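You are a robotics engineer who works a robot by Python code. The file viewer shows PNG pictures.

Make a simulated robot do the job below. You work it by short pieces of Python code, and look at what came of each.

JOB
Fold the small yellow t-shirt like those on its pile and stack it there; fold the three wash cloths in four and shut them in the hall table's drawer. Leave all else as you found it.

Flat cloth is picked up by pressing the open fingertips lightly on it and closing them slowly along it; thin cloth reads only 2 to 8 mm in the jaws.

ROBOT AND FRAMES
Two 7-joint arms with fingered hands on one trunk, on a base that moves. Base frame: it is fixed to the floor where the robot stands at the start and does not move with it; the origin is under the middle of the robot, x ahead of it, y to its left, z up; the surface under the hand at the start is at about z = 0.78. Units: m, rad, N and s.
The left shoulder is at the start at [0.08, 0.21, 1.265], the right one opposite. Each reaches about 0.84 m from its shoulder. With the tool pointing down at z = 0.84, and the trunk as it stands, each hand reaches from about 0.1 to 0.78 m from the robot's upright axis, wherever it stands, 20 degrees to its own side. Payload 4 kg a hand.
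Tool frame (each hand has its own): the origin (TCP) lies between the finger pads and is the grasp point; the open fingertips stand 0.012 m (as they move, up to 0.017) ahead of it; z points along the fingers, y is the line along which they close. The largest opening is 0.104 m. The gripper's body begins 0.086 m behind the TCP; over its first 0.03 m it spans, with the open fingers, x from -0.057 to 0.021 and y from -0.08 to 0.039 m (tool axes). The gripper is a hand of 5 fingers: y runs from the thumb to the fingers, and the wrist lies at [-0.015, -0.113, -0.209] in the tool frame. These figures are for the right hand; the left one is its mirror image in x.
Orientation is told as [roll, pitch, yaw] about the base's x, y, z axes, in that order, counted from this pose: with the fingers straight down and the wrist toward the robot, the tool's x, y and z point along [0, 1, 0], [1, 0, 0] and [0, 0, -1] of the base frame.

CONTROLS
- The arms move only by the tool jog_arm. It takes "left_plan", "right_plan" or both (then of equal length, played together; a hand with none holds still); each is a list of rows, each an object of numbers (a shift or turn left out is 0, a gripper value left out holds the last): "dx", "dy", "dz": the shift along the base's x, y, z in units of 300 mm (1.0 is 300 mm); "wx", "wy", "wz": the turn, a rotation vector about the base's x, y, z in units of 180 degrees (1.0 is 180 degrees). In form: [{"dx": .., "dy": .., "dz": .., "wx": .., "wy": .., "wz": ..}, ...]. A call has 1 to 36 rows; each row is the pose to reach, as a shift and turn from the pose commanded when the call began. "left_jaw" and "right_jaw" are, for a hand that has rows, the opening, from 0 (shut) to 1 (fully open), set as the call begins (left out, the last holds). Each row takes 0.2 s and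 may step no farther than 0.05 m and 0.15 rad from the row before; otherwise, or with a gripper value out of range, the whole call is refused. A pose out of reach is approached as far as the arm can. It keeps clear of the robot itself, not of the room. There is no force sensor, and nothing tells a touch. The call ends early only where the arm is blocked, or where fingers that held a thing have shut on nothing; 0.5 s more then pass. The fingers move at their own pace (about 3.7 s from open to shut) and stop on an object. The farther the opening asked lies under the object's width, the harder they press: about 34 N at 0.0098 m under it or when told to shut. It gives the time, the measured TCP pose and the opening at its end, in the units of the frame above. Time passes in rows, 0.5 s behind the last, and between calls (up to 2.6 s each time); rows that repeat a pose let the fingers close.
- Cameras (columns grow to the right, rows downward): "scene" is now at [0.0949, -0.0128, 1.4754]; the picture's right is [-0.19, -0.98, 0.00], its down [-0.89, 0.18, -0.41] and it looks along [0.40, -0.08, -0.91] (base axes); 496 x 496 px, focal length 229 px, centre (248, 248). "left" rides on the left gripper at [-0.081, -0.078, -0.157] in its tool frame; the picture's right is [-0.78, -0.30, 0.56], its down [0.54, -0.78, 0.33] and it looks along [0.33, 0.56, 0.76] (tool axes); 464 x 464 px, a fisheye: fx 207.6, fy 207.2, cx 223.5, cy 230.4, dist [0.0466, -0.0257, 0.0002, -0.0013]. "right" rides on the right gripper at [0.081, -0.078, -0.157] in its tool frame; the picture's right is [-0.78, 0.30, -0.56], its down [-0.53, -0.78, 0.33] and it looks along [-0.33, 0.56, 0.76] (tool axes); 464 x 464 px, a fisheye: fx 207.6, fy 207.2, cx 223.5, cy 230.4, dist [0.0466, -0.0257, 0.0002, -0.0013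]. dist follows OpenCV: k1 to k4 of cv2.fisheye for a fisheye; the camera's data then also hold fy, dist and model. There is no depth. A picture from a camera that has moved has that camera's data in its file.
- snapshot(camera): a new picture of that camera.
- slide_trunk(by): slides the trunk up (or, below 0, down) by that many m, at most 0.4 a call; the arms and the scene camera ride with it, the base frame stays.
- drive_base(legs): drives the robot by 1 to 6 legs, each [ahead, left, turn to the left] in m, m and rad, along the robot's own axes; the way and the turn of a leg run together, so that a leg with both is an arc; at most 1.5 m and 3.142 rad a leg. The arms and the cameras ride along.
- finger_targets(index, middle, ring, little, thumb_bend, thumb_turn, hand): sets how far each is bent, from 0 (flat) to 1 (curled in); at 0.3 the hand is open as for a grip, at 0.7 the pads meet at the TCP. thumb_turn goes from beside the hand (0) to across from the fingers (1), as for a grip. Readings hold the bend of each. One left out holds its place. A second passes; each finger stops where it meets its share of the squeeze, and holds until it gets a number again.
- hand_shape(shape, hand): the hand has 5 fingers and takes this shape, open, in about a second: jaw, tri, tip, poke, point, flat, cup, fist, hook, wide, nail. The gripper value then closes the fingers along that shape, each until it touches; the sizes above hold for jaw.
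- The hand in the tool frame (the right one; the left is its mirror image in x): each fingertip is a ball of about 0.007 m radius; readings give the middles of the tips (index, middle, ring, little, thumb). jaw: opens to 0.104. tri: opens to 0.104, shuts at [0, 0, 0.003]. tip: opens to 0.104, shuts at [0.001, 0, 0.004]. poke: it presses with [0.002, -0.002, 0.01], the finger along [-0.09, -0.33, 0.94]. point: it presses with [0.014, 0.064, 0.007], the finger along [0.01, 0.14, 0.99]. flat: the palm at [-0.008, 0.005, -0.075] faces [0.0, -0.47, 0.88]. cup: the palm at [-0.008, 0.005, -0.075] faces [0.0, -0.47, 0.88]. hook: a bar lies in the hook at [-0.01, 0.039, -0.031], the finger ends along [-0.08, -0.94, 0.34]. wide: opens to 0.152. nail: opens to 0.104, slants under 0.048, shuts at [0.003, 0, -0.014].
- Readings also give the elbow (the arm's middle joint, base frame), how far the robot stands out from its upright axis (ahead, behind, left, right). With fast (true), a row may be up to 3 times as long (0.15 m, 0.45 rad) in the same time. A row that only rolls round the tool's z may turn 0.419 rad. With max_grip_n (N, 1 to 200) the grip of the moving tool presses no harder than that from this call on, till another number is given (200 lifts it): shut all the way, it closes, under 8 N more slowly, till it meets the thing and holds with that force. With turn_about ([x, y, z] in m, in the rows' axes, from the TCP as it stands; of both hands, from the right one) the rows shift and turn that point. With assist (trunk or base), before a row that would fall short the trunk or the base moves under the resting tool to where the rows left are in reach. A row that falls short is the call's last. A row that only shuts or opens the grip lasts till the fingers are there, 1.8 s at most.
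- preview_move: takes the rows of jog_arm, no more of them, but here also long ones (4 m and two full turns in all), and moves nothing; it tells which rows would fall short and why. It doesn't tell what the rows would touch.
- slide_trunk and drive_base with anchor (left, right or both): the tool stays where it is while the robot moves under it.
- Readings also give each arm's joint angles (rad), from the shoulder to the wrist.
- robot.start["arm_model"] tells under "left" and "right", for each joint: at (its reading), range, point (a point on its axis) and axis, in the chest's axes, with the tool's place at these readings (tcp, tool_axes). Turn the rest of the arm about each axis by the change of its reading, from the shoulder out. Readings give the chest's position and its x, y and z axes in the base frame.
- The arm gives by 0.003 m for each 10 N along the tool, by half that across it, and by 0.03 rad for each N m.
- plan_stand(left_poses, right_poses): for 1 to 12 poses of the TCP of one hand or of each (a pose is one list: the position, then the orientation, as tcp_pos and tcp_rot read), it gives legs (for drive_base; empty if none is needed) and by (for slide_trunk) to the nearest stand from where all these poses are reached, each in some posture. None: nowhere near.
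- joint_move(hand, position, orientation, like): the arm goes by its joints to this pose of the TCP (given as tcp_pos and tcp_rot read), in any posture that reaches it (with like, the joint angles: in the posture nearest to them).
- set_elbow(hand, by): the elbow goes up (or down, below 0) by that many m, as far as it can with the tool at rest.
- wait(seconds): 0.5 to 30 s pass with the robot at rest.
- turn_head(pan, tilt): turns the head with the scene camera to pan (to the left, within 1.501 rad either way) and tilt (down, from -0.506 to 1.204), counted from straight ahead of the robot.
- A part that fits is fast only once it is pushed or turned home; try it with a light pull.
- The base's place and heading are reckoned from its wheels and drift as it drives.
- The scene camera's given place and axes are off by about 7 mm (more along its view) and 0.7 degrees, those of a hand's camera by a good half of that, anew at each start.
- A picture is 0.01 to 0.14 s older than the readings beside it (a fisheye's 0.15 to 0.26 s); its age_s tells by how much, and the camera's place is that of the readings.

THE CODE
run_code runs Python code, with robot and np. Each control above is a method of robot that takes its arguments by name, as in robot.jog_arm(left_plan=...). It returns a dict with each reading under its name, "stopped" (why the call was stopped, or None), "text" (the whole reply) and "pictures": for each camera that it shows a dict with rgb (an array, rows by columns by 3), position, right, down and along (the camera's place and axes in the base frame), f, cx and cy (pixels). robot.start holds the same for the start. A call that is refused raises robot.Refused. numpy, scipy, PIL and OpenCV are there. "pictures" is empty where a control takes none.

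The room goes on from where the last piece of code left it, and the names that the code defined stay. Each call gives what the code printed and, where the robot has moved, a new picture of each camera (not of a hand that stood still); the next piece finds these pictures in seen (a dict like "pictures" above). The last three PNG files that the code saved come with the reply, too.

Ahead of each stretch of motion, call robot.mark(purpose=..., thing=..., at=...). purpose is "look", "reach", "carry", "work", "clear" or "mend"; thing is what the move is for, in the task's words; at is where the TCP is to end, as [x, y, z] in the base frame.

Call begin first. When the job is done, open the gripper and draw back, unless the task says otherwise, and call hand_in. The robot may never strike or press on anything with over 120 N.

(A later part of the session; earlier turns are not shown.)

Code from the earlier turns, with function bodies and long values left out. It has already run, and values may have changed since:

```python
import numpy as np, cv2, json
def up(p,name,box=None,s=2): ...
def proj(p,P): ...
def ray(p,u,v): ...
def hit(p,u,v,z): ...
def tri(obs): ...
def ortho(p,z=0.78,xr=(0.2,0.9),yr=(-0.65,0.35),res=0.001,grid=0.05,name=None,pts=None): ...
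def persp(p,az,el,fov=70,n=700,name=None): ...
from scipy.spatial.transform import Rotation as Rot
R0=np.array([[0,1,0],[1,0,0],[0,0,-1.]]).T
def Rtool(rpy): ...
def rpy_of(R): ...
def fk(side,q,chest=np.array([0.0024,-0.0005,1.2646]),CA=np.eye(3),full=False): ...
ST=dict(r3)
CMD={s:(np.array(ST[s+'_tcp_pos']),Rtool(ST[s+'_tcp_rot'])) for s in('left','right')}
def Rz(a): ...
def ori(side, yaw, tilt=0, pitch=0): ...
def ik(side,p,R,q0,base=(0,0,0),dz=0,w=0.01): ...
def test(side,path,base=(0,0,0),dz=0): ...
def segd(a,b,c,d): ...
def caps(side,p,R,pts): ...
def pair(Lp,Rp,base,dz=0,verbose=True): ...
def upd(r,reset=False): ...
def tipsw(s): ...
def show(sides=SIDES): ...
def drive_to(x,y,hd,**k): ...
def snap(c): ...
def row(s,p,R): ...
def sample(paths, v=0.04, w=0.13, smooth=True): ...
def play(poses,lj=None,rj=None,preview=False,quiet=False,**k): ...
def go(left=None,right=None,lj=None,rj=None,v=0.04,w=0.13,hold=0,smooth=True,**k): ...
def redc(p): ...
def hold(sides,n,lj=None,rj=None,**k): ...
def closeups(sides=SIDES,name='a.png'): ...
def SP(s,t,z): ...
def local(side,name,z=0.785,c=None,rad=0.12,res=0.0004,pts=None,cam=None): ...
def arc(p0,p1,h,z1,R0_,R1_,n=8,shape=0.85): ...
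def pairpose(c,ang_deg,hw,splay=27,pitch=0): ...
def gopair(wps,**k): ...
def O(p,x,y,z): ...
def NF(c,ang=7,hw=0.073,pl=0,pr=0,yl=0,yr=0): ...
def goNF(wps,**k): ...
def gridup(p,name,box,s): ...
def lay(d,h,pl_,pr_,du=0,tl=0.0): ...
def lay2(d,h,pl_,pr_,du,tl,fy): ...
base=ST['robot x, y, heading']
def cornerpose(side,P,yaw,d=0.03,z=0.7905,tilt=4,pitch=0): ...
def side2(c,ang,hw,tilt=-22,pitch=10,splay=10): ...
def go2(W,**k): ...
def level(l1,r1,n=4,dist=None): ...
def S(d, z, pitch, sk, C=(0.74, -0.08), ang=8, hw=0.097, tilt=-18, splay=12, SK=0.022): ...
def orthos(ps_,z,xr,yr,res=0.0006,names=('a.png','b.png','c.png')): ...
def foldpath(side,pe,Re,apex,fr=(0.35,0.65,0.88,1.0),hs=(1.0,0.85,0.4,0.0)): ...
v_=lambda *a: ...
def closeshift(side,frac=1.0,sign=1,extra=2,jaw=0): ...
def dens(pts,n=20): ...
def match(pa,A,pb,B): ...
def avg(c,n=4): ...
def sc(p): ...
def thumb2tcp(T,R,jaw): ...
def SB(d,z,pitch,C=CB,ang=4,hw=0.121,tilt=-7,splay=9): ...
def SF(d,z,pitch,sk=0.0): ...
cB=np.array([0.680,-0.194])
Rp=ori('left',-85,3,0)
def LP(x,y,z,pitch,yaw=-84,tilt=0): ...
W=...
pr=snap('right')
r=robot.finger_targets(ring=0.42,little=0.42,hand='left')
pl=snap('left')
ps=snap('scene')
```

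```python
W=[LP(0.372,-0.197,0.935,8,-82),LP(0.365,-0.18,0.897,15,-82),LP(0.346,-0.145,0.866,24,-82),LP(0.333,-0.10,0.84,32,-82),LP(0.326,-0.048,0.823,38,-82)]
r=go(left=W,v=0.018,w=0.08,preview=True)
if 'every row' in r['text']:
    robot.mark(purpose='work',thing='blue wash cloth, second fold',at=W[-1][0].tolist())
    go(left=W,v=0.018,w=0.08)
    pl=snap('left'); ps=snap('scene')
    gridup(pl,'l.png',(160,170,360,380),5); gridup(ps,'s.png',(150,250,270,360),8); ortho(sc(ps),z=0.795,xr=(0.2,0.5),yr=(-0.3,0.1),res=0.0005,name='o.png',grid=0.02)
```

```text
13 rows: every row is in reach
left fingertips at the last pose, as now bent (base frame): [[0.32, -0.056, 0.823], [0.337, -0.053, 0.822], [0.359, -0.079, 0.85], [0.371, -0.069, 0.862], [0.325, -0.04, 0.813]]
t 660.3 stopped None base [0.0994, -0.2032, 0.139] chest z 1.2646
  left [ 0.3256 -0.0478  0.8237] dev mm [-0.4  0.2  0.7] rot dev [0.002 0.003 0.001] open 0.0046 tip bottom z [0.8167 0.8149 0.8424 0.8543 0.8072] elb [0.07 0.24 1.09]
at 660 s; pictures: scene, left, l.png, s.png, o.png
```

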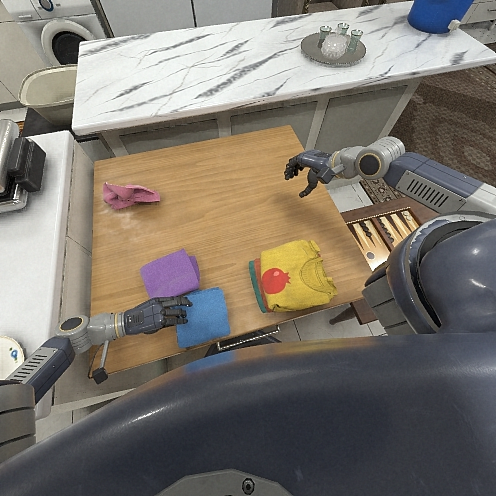

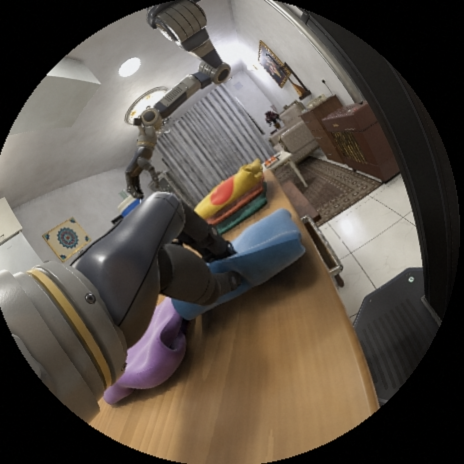

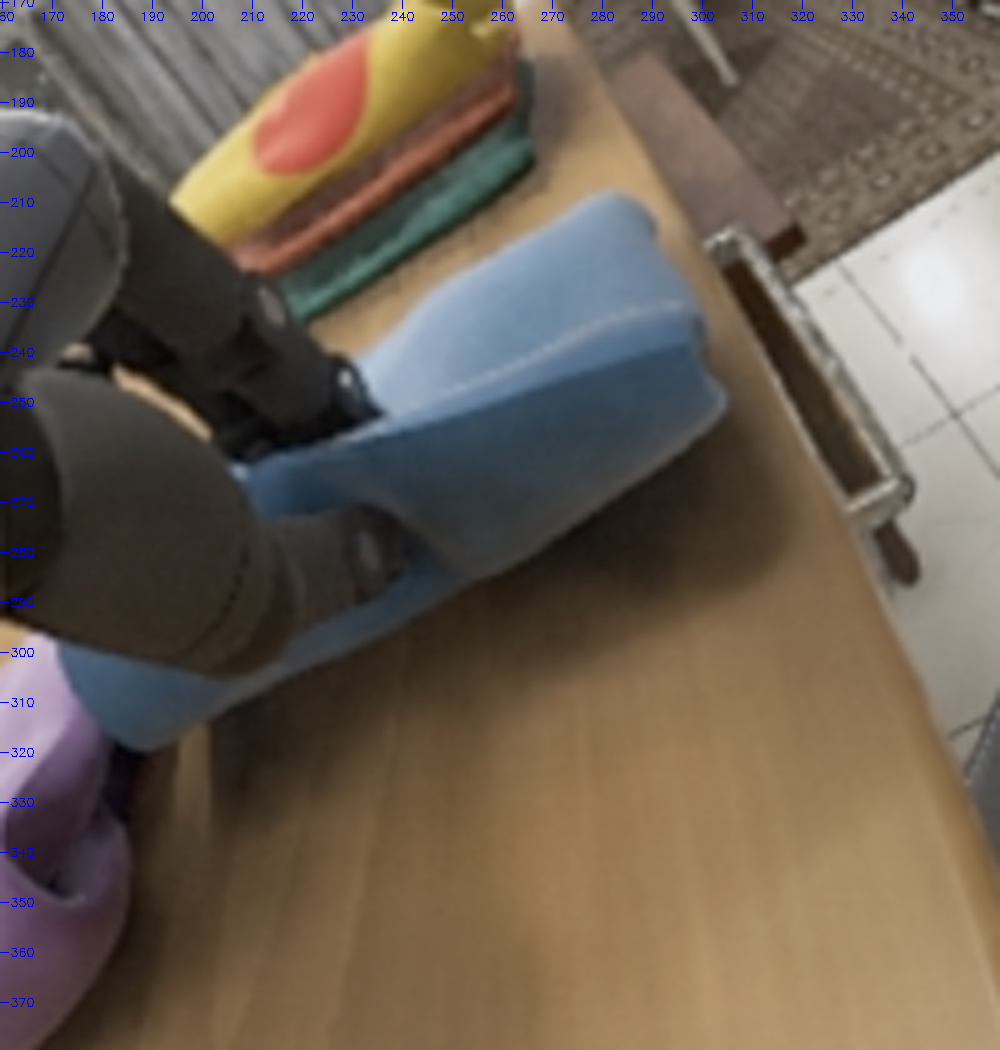

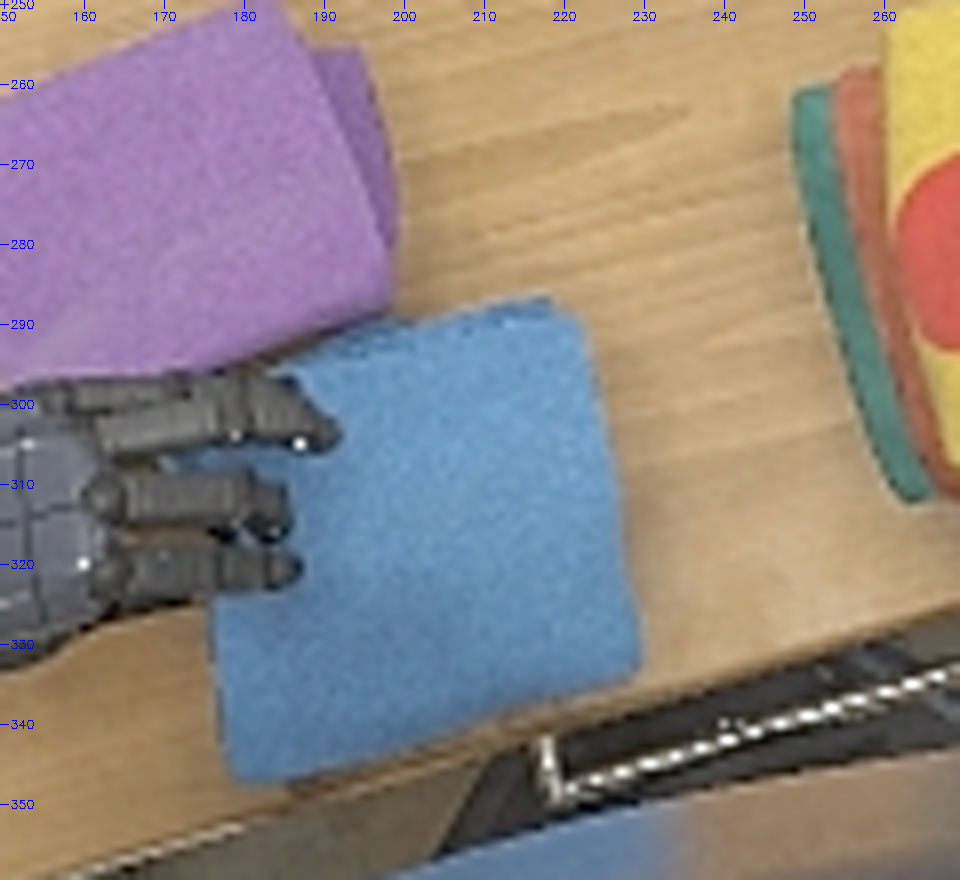

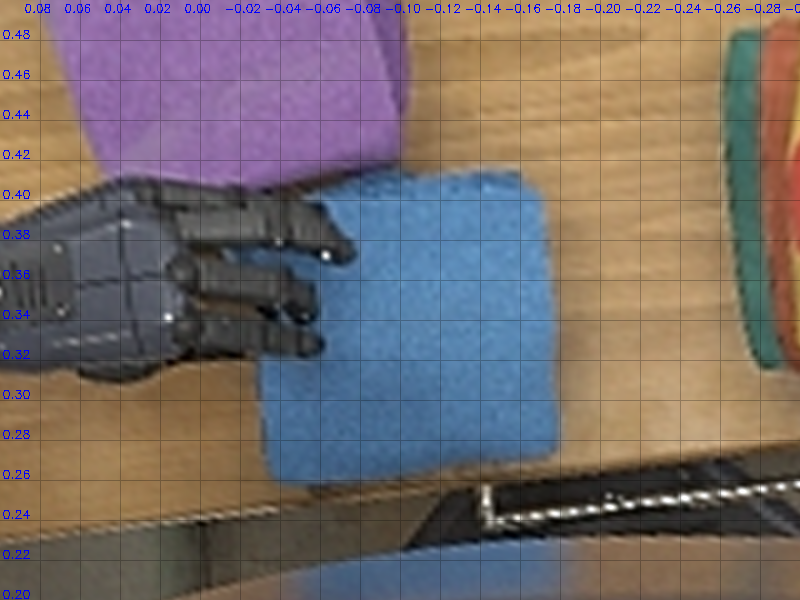

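```python
robot.mark(purpose='clear',thing='blue wash cloth',at=[0.33,0.0,0.88])
pL,RLc=CMD['left']
play({'left':[(pL,RLc)]*2},0.42,None)
W=[(pL+v_(-0.004,0.03,0.008),RLc),LP(0.33,0.0,0.89,25,-75),LP(0.48,0.0,0.97,15,-35),LP(0.64,0.0,0.98,15,10)]
r=go(left=W,v=[0.015,0.03,0.04,0.04],preview=True)
if 'every row' in r['text']:
    go(left=W[:2],v=[0.015,0.03],quiet=True) if False else None
    robot.mark(purpose='reach',thing='pink wash cloth',at=W[-1][0].tolist())
    go(left=W,v=[0.015,0.03,0.04,0.04])
    pl=snap('left'); ps=snap('scene'); pr=snap('right')
    up(pl,'l.png',(0,0,464,464),2); gridup(ps,'s.png',(80,150,270,360),5)
```

```text
t 661.4 stopped None base [0.0994, -0.2032, 0.139] chest z 1.2646
  left [ 0.3257 -0.0477  0.8238] dev mm [-0.3  0.3  0.8] rot dev [0.002 0.003 0.003] open 0.0444 tip bottom z [0.8318 0.8317 0.8352 0.8451 0.7955] elb [0.07 0.24 1.09]
16 rows: left hand would fall short: row 11, 12, 13, 14, 15, 16 (row 11: the arm would meet the robot's body; short by 0.025 m and 0.122 rad; another posture of the arm reaches the last pose; with assist the robot looks for a place from which the rows are in reach)
left fingertips at the last pose, as now bent (base frame): [[0.67, -0.001, 0.984], [0.667, 0.016, 0.984], [0.664, 0.032, 0.988], [0.659, 0.047, 1.0], [0.612, -0.005, 0.97]]
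at 661 s; pictures: scene, left
```

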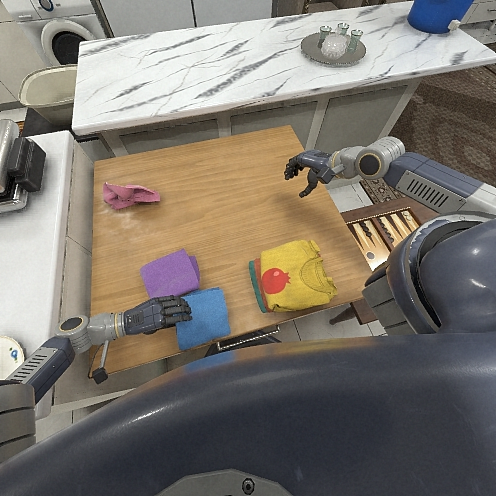

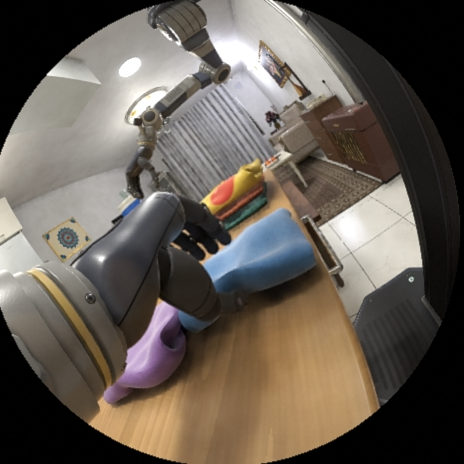

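```python
W=[(pL+v_(-0.004,0.03,0.008),RLc),LP(0.345,0.0,0.89,25,-78),LP(0.52,0.0,0.97,12,-58),LP(0.66,-0.02,0.98,15,-5)]
r=go(left=W,v=[0.015,0.03,0.04,0.04],preview=True)
if 'every row' in r['text']:
    robot.mark(purpose='reach',thing='pink wash cloth',at=W[-1][0].tolist())
    go(left=W,v=[0.015,0.03,0.04,0.04])
    pl=avg('left',3); ps=avg('scene',3); pr=avg('right',3)
    up(pl,'l.png',(0,0,464,464),2); gridup(ps,'s.png',(80,150,270,360),5); gridup(pr,'r.png',(60,80,140,160),10)
```

```text
17 rows: every row is in reach
left fingertips at the last pose, as now bent (base frame): [[0.688, -0.029, 0.984], [0.69, -0.012, 0.984], [0.691, 0.004, 0.988], [0.69, 0.02, 1.0], [0.632, -0.018, 0.97]]
t 665.8 stopped None base [0.0994, -0.2032, 0.139] chest z 1.2655
  left [ 0.6601 -0.0206  0.9804] dev mm [ 0.1 -0.6  0.4] rot dev [-0.003  0.     0.002] open 0.0442 tip bottom z [0.9773 0.9772 0.9811 0.9932 0.9623] elb [0.31 0.24 1.14]
at 666 s; pictures: scene, left, l.png, s.png, r.png
```

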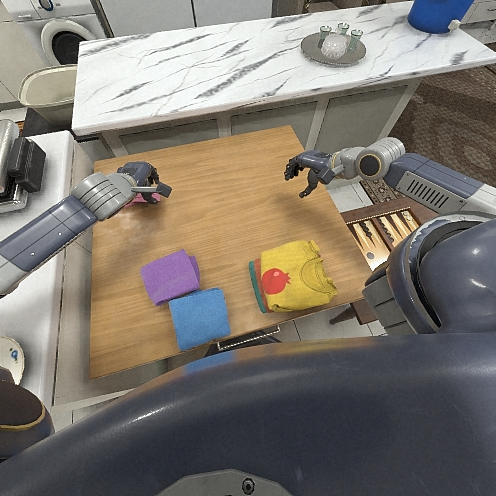

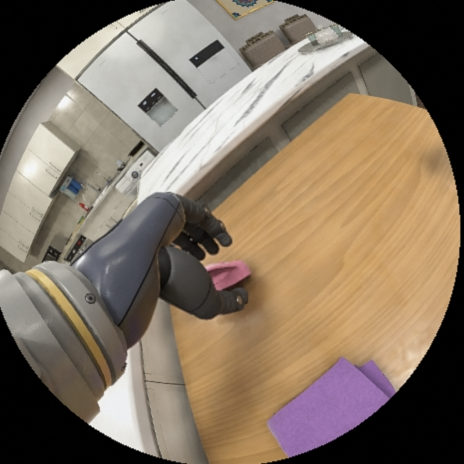

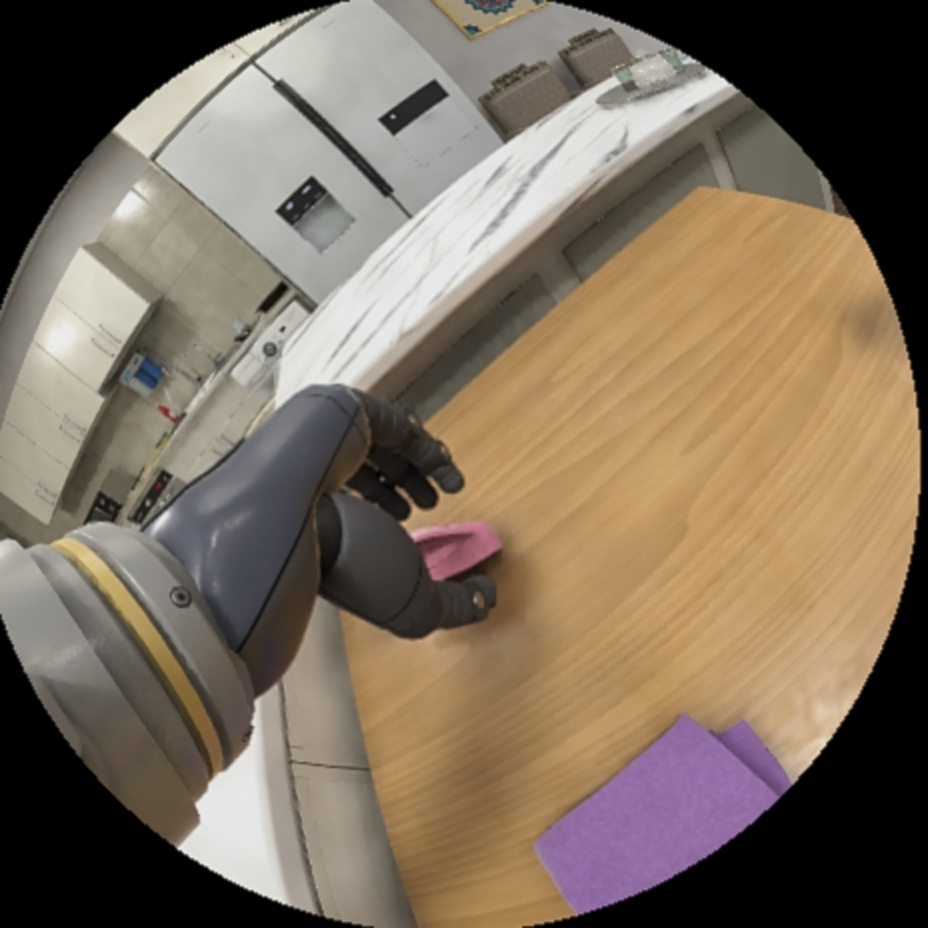

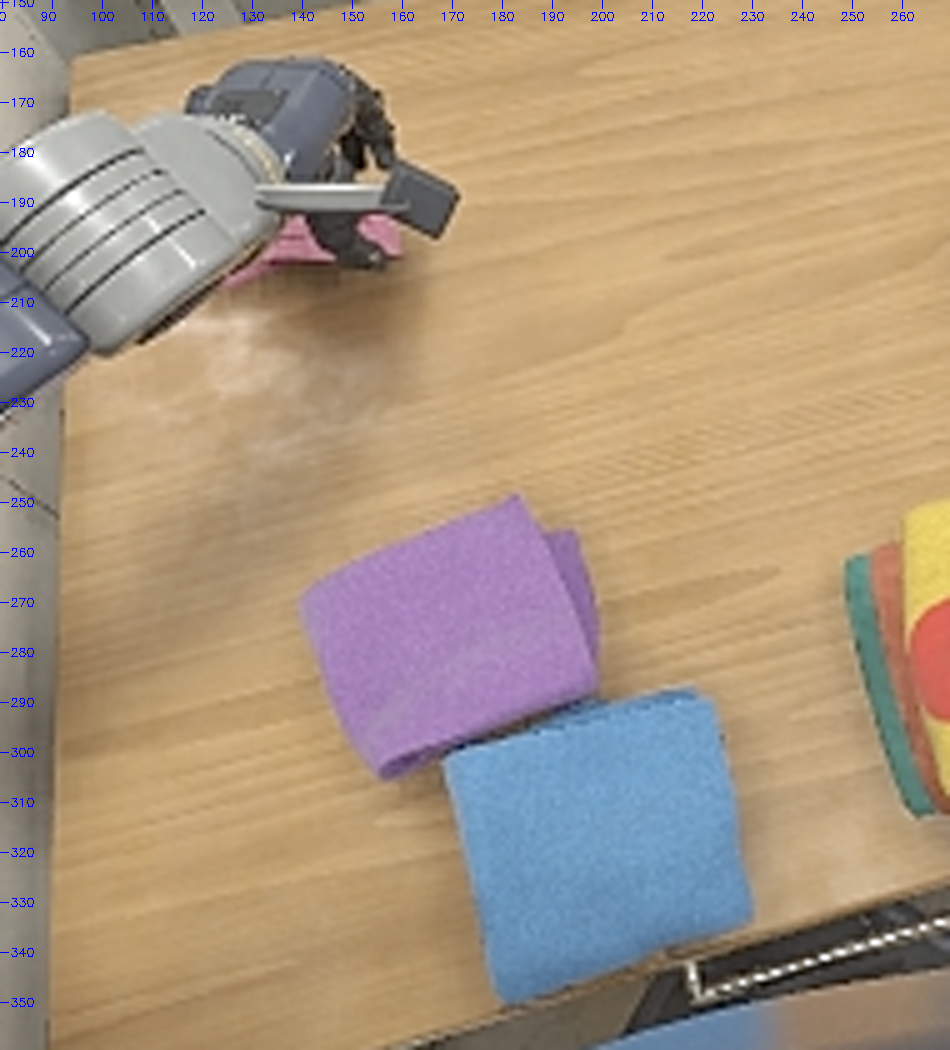

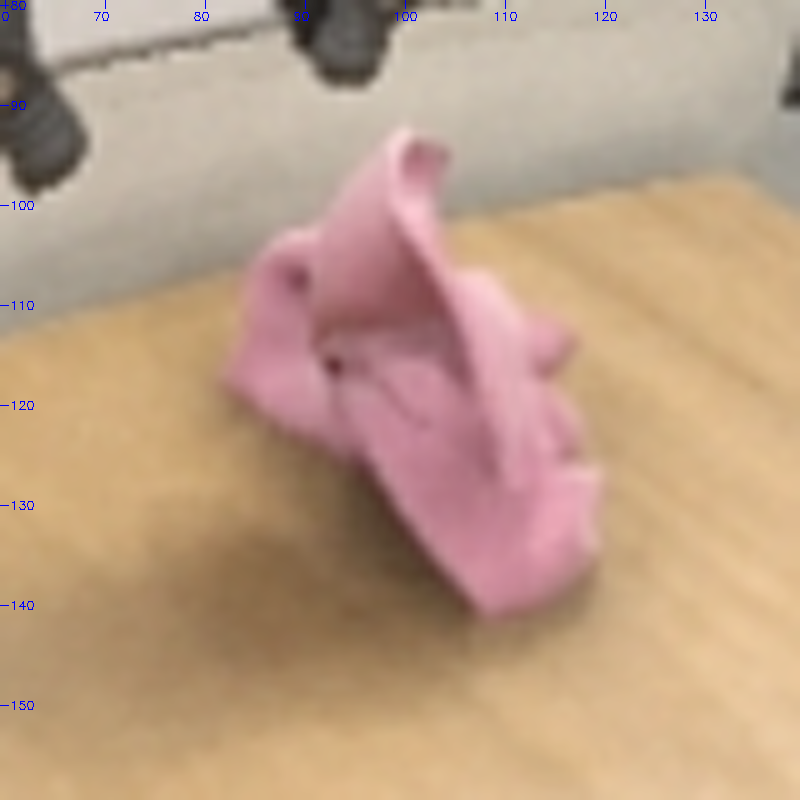

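```python
gridup(pl,'l.png',(195,245,265,305),14)
print('corner',tri([(pr,108,141),(sc(ps),159.5,201),(pl,250.5,273.5)]),tri([(pr,108,141),(pl,250.5,273.5)]))
print('far tip',tri([(pr,119,127),(pl,243,261)]))
match(pr,[(104,136),(100,131),(96,125)],pl,[(250.5,273.5),(235,283),(218,291)])
match(pr,[(113,140),(118,136),(119.5,129)],pl,[(250.5,273.5),(248,267),(243,261)])
```

```text
corner (array([0.78556999, 0.0288876 , 0.78537052]), [0.0041, 0.0016, 0.0039]) (array([0.78694216, 0.03127533, 0.78323949]), [0.0038, 0.0038])
far tip (array([0.80263075, 0.02264248, 0.82424554]), [0.0052, 0.0052])
(104, 136) [238.3 281. ] [0.791 0.065 0.779] [0.0037, 0.0037]
(100, 131) [235. 283.] [0.774 0.062 0.802] [0.0037, 0.0037]
(96, 125) [235. 283.] [0.749 0.046 0.835] [0.003, 0.003]
(113, 140) [249.6 271.1] [0.802 0.034 0.778] [0.0001, 0.0001]
(118, 136) [245.4 263.8] [0.817 0.033 0.789] [0.0001, 0.0001]
(119.5, 129) [243. 261.] [0.809 0.026 0.815] [0.004, 0.004]
at 666 s; pictures: l.png
```

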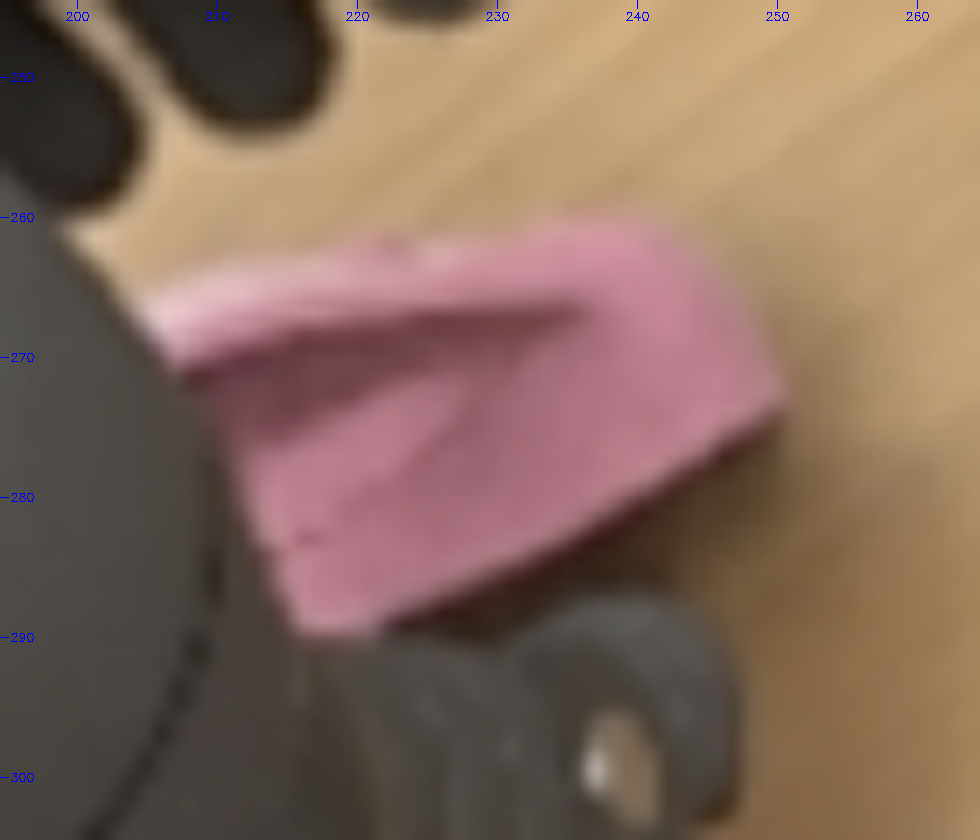

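```python
Rg=ori('right',5,4,18)
for h in (33,36,40):
    b=[0.0994,-0.2032,np.radians(h)]
    q,e,a,pts=ik('right',v_(0.805,0.058,0.795),Rg,np.array([0.3,0.6,-0.5,0.6,0.5,-0.8,0.5]),[b[0],b[1],b[2]] if True else b,0)
    print(h,round(e,4),round(a,3),q.round(2),np.linalg.norm(pts[5]-pts[1]).round(3))
print(base)
```

```text
33 0.0892 0.196 [-0.68  1.07 -1.06  0.08 -0.24 -0.46  1.58] 0.598
36 0.089 0.196 [-0.68  1.07 -1.06  0.08 -0.24 -0.46  1.58] 0.598
40 0.0888 0.195 [-0.68  1.07 -1.06  0.08 -0.24 -0.46  1.58] 0.598
[0.0995, -0.2031, 0.139]
at 666 s; pictures: none, as the robot has not moved
```

```python
for h in (30,33,36,40):
  for Rg in (ori('right',5,4,18),ori('right',15,4,12)):
    q,e,a,pts=ik('right',v_(0.812,0.058,0.795),Rg,np.array([0.3,0.6,-0.5,0.6,0.5,-0.8,0.5]),[0.0994,-0.2032,h],0)
    print(h,round(e,4),round(a,3),q.round(2),np.linalg.norm(pts[5]-pts[1]).round(3))
print(robot.plan_stand(right_poses=[[0.815,0.058,0.795,*np.round(Rot.from_matrix(ori('right',10,4,15)@R0.T).as_euler('xyz'),3).tolist()]])['text'])
```

```text
30 0.0121 0.038 [-0.23  1.02 -1.07  0.08 -0.19 -0.64  1.58] 0.598
30 0.0064 0.018 [-0.18  1.04 -0.94  0.08 -0.06 -0.51  1.21] 0.598
33 0.0048 0.016 [-0.18  1.02 -1.07  0.08 -0.19 -0.67  1.58] 0.598
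33 0.0001 0.0 [-0.11  1.02 -0.92  0.13 -0.08 -0.55  1.19] 0.596
36 0.0001 0.0 [-0.09  0.98 -1.02  0.17 -0.24 -0.72  1.56] 0.595
36 0.0 0.0 [ 0.03  0.94 -0.83  0.32 -0.18 -0.63  1.16] 0.586
40 0.0 0.0 [ 0.08  0.89 -0.92  0.38 -0.37 -0.8   1.5 ] 0.582
40 0.0 0.0 [ 0.16  0.86 -0.77  0.48 -0.25 -0.69  1.1 ] 0.573
legs: [[0.075, 0.075, 0.0], [0.0, 0.0, 0.262]]
by: -0.2
at 666 s; pictures: scene
```

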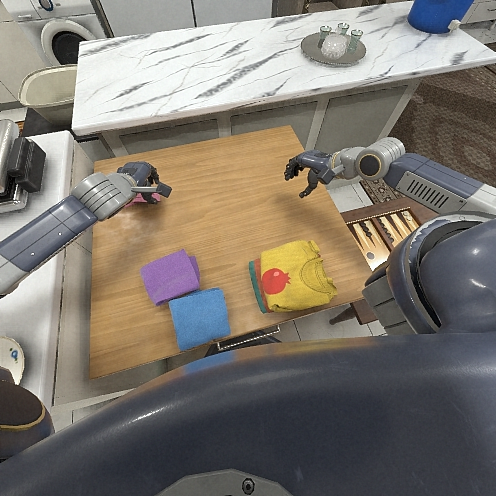

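```python
robot.mark(purpose='reach',thing='pink wash cloth, corner',at=[0.80,0.055,0.80])
r=drive_to(0.105,-0.16,36)
base=[ST['robot x, y, heading'][0],ST['robot x, y, heading'][1],np.degrees(ST['robot x, y, heading'][2])]
pl=avg('left',3); ps=avg('scene',3); pr=avg('right',3)
up(pl,'l.png',(0,0,464,464),2); up(ps,'s.png',(0,0,496,496),2); up(pr,'r.png',(0,0,464,464),2)
```

```text
t 667.8 stopped None base [0.1065, -0.1587, 0.631] chest z 1.2655
  left [0.5172 0.2629 0.9804] dev mm [0. 0. 0.] rot dev [0. 0. 0.] open 0.0442 tip bottom z [0.9773 0.9772 0.9811 0.9932 0.9623] elb [0.08 0.33 1.14]
  right [ 0.6666 -0.1089  0.9802] dev mm [0. 0. 0.] rot dev [0. 0. 0.] open 0.0506 tip bottom z [0.9759 0.9727 0.9744 0.983  0.965 ] elb [ 0.47 -0.52  1.2 ]
at 668 s; pictures: scene, right, left, l.png, s.png, r.png
```

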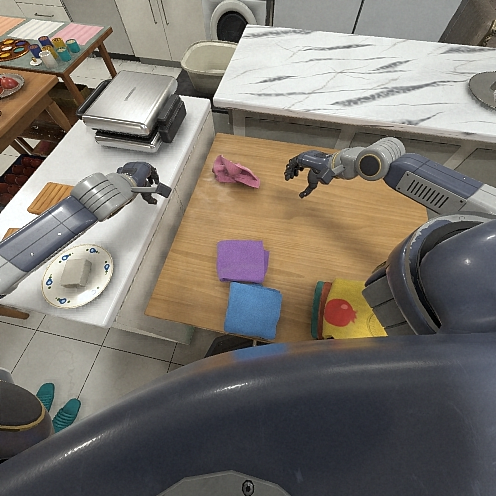

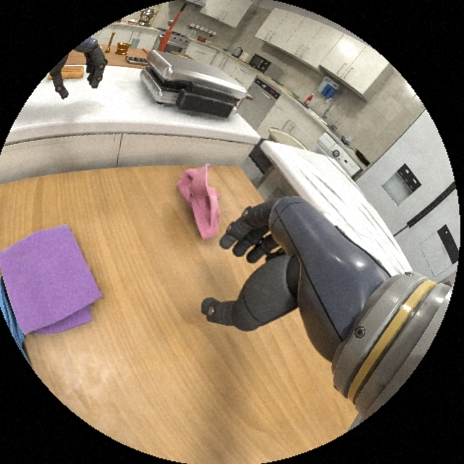

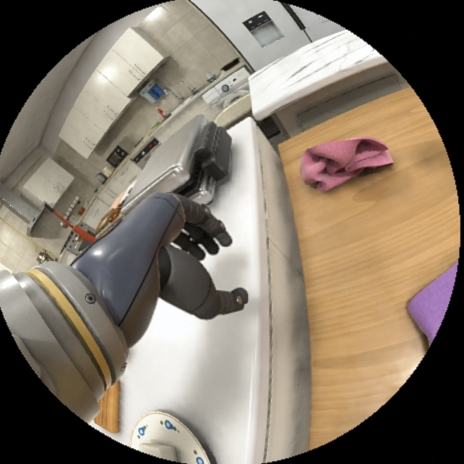

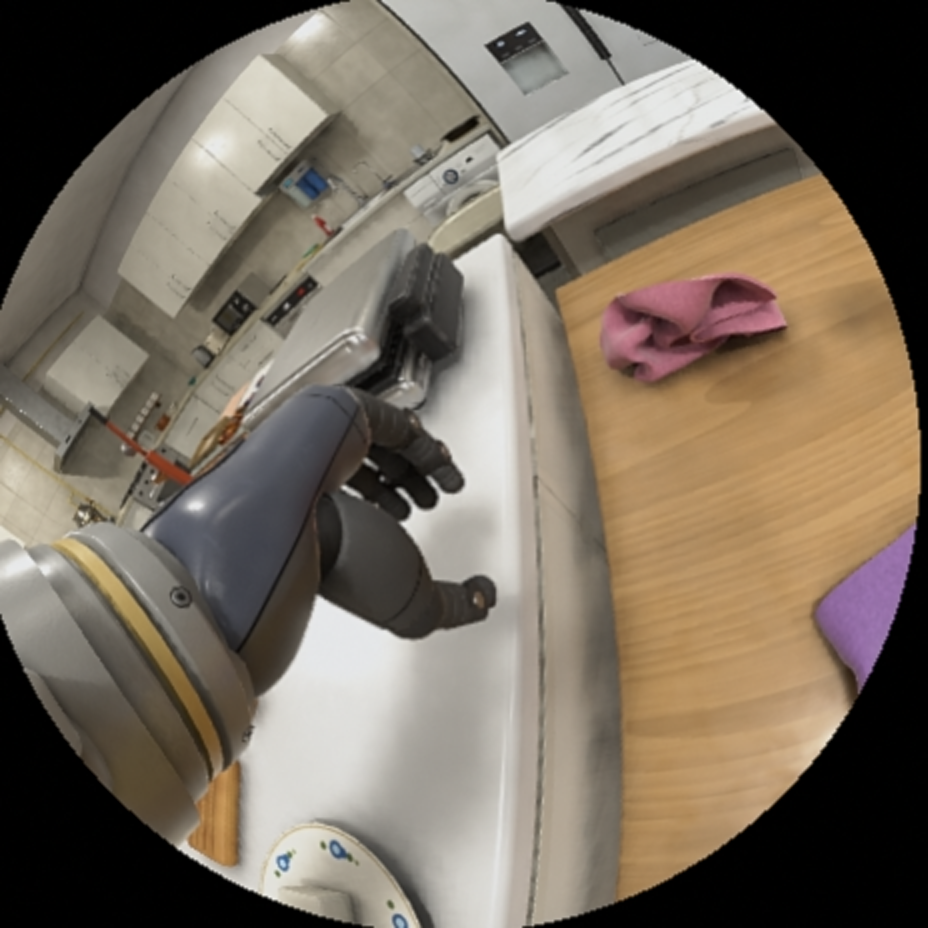

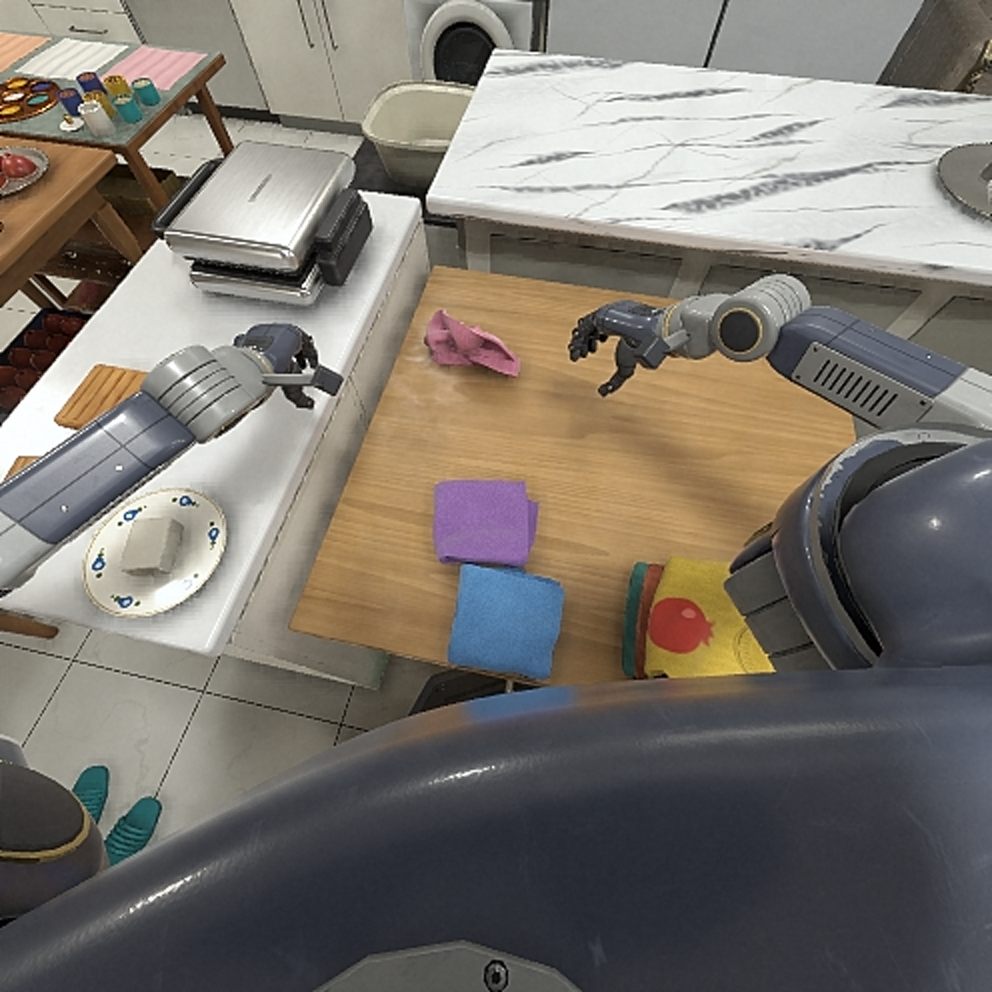

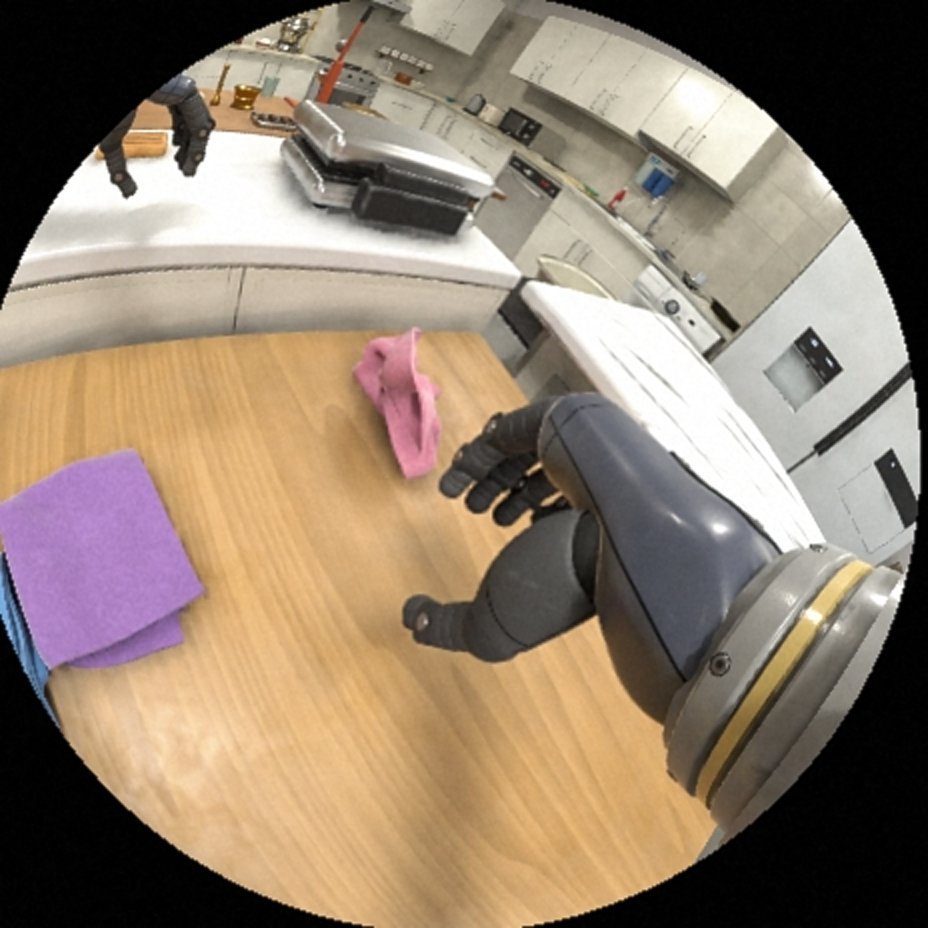

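```python
pl0,pr0,ps0=pl,pr,ps
print('corner',tri([(pr,203.5,238.5),(pl,394,163)]))
Rg=ori('right',10,4,18)
W=[(v_(0.70,-0.02,0.90),ori('right',28,-2,15)),(v_(0.735,0.04,0.825),Rg)]
r=go(right=W,v=0.035,preview=True)
if 'every row' in r['text']:
    robot.mark(purpose='reach',thing='pink wash cloth, corner',at=[0.80,0.055,0.80])
    go(right=W,v=0.035,rj=0.5)
    pr=avg('right',3); pl=avg('left',3)
    gridup(pr,'r.png',(130,150,290,320),6); gridup(pl,'l.png',(295,125,425,215),8); gridup(pr0,'r0.png',(170,155,230,245),11)
```

```text
corner (array([0.78937841, 0.03067079, 0.7826332 ]), [0.0009, 0.0009])
7 rows: every row is in reach
right fingertips at the last pose, as now bent (base frame): [[0.765, 0.053, 0.831], [0.769, 0.036, 0.832], [0.77, 0.02, 0.837], [0.771, 0.006, 0.851], [0.705, 0.035, 0.812]]
t 670.4 stopped None base [0.1064, -0.1587, 0.629] chest z 1.2656
  right [0.7344 0.0408 0.8253] dev mm [-0.6  0.8  0.3] rot dev [-0.003 -0.001  0.001] open 0.0518 tip bottom z [0.8238 0.825  0.8306 0.8432 0.8051] elb [ 0.49 -0.28  1.04]
at 670 s; pictures: scene, right, r.png, l.png, r0.png
```

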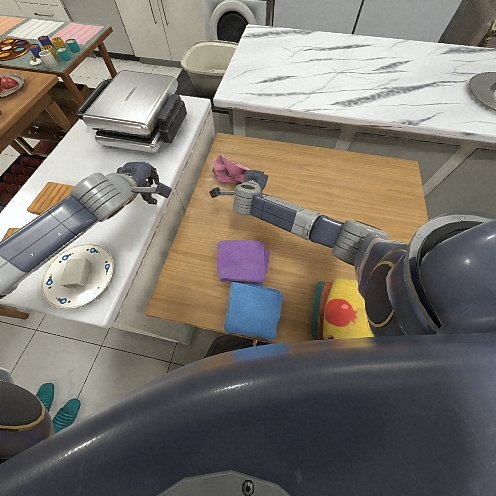

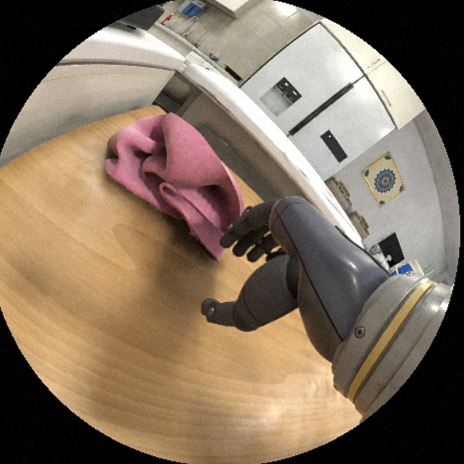

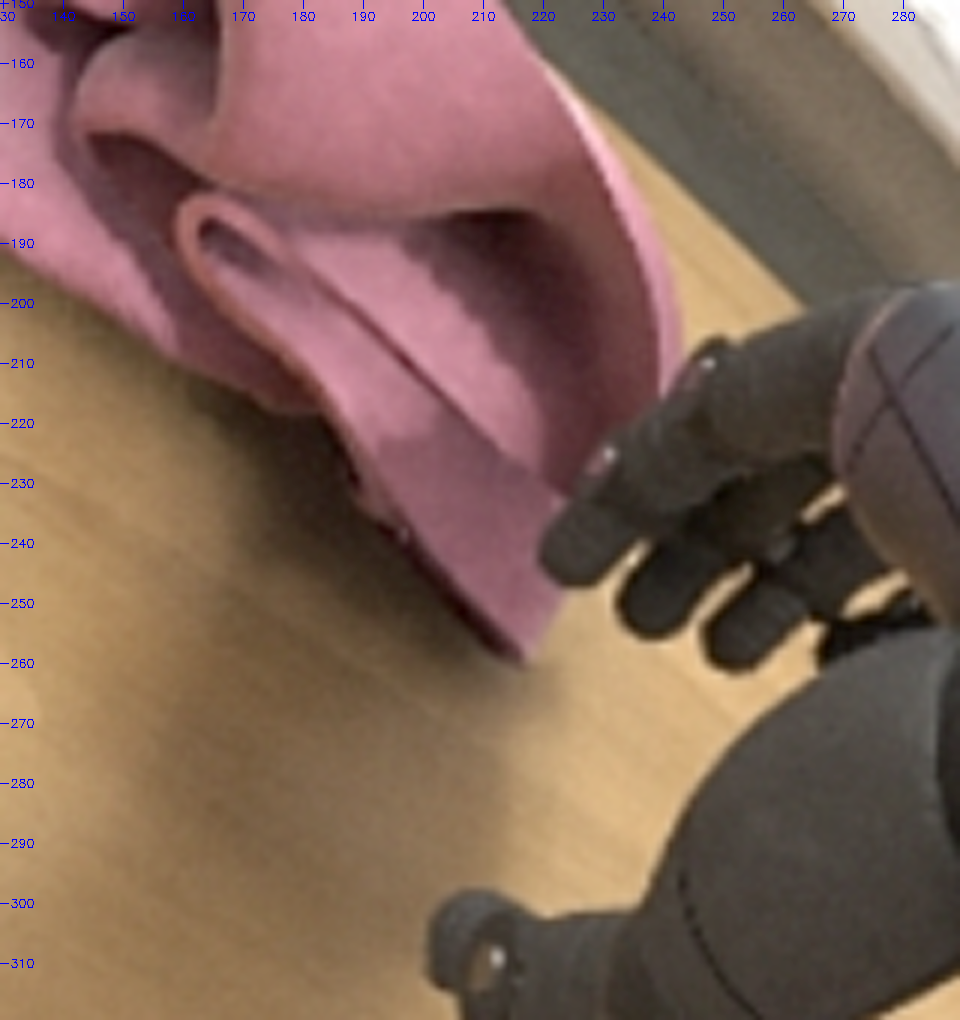

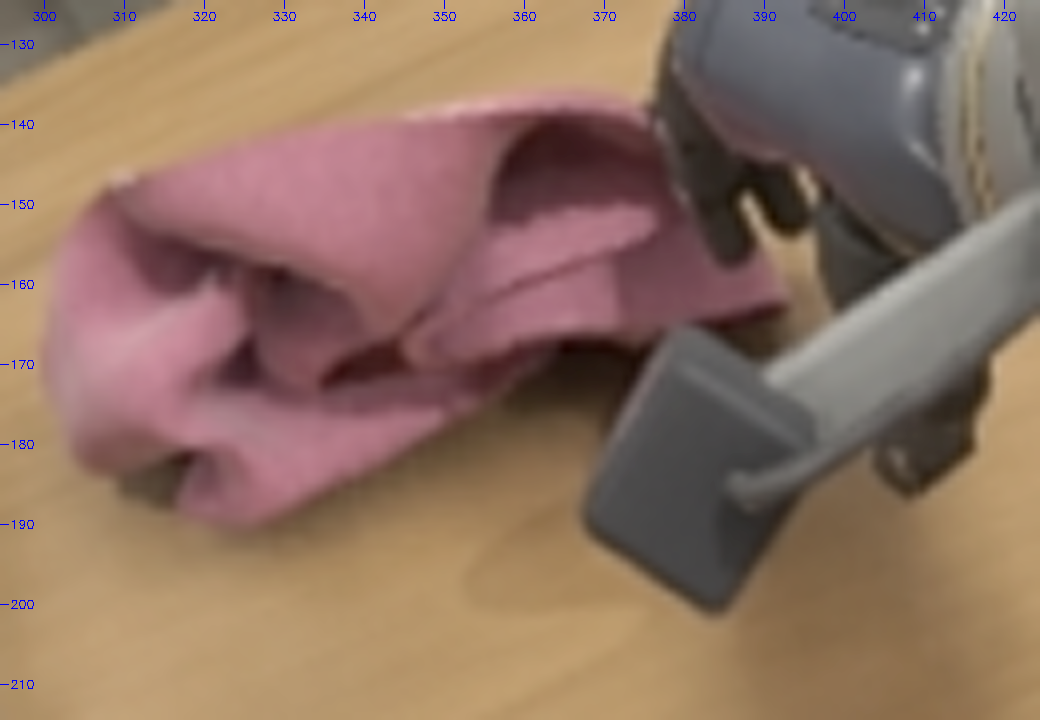

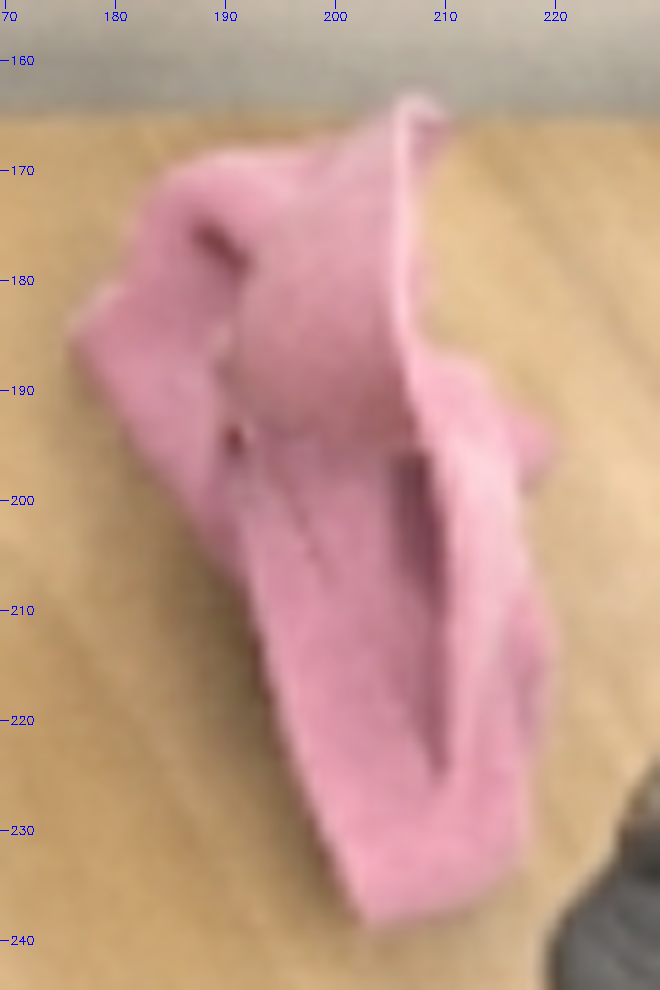

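```python
print('corner',tri([(pr,217,260),(pr0,203.5,238.5)]),tri([(pr,217,260),(pr0,203.5,238.5),(pl0,394,163)]))
print('near edge (top rim)'); match(pr,[(217,259.5),(208,251),(200,241),(193,231),(186,219),(178,209),(168,200)],pr0,[(203,238.5),(199,230),(196,222),(194,214),(192,206),(190,197)])
print('crease end',tri([(pr,222,231),(pr0,209.5,225)]))
print('crease'); match(pr,[(210,221),(198,210),(185,198)],pl,[(376,154),(365,158),(355,163),(348,166)])
print('far side',tri([(pr,240,212),(pr0,212,215)]), tri([(pr,225,248),(pr0,210,237)]))
gridup(pr,'r.png',(170,200,240,275),13)
```

```text
corner (array([0.78612528, 0.0283741 , 0.78516315]), [0.0005, 0.0005]) (array([0.78750287, 0.02954266, 0.78428779]), [0.0019, 0.0004, 0.0022])
near edge (top rim)
(217, 259.5) [202.8 238.1] [0.785 0.029 0.787] [0.0001, 0.0001]
(208, 251) [199.4 230.9] [0.781 0.046 0.79 ] [0.0001, 0.0001]
(200, 241) [196.3 222.8] [0.776 0.063 0.797] [0.0001, 0.0001]
(193, 231) [194.6 216.5] [0.775 0.077 0.801] [0.0001, 0.0001]
(186, 219) [192.7 208.9] [0.772 0.092 0.809] [0.0001, 0.0001]
(178, 209) [191.6 204.1] [0.774 0.106 0.81 ] [0.0002, 0.0002]
(168, 200) [190.6 199.8] [0.777 0.12  0.808] [0.0001, 0.0001]
crease end (array([0.79999274, 0.04883913, 0.80956092]), [0.002, 0.002])
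crease
(210, 221) [374.8 154.4] [0.807 0.068 0.806] [0.0004, 0.0004]
(198, 210) [366.7 157.4] [0.806 0.087 0.806] [0.0003, 0.0003]
(185, 198) [358.7 161.2] [0.793 0.109 0.814] [0.0002, 0.0002]
far side (array([0.79275806, 0.0535451 , 0.84478629]), [0.0052, 0.0052]) (array([0.80113824, 0.02806305, 0.79310058]), [0.0022, 0.0022])
at 670 s; pictures: r.png
```

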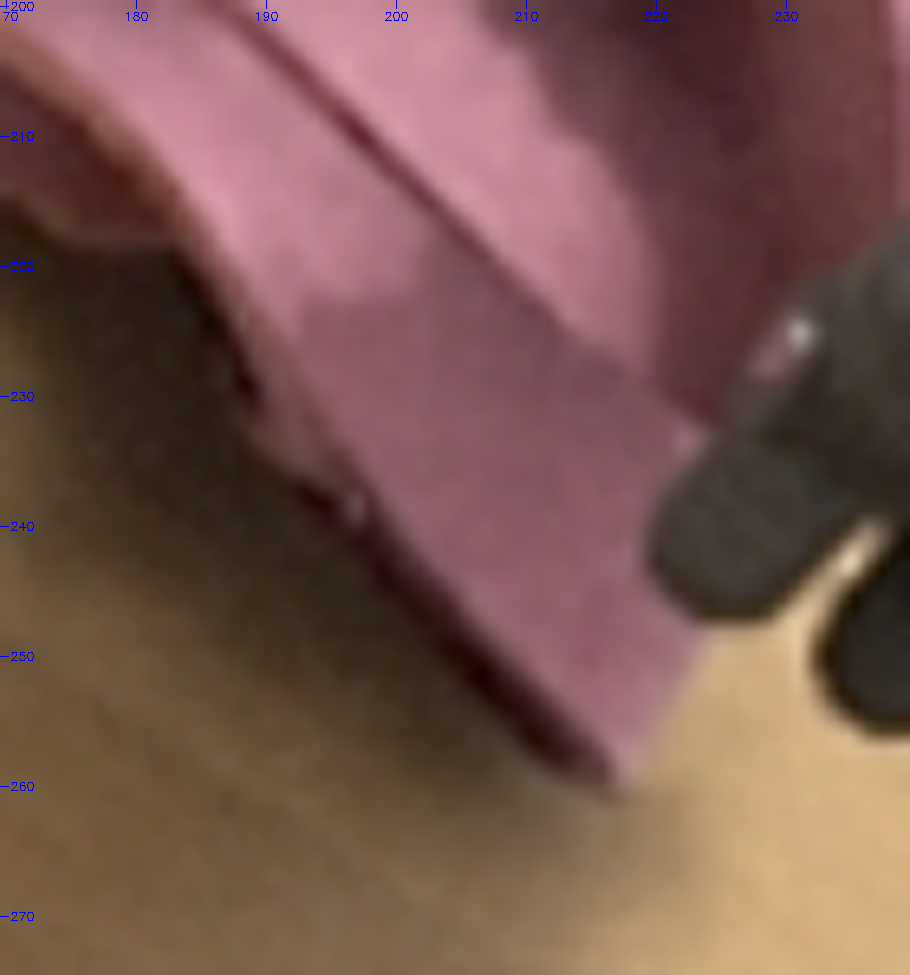

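```python
gridup(pl0,'l.png',(340,128,404,176),15); gridup(pr0,'r0.png',(188,180,226,244),15); gridup(ps0,'s.png',(225,155,270,195),20)
print(pl0['position'],pr0['position'],pr['position'])
print('under piece',hit(pr,190,234,0.784).round(3))
```

```text
[0.4426 0.1438 1.1134] [ 0.5594 -0.1588  1.1326] [0.5977 0.1076 0.9435]
under piece [0.789 0.075 0.784]
at 670 s; pictures: l.png, r0.png, s.png
```

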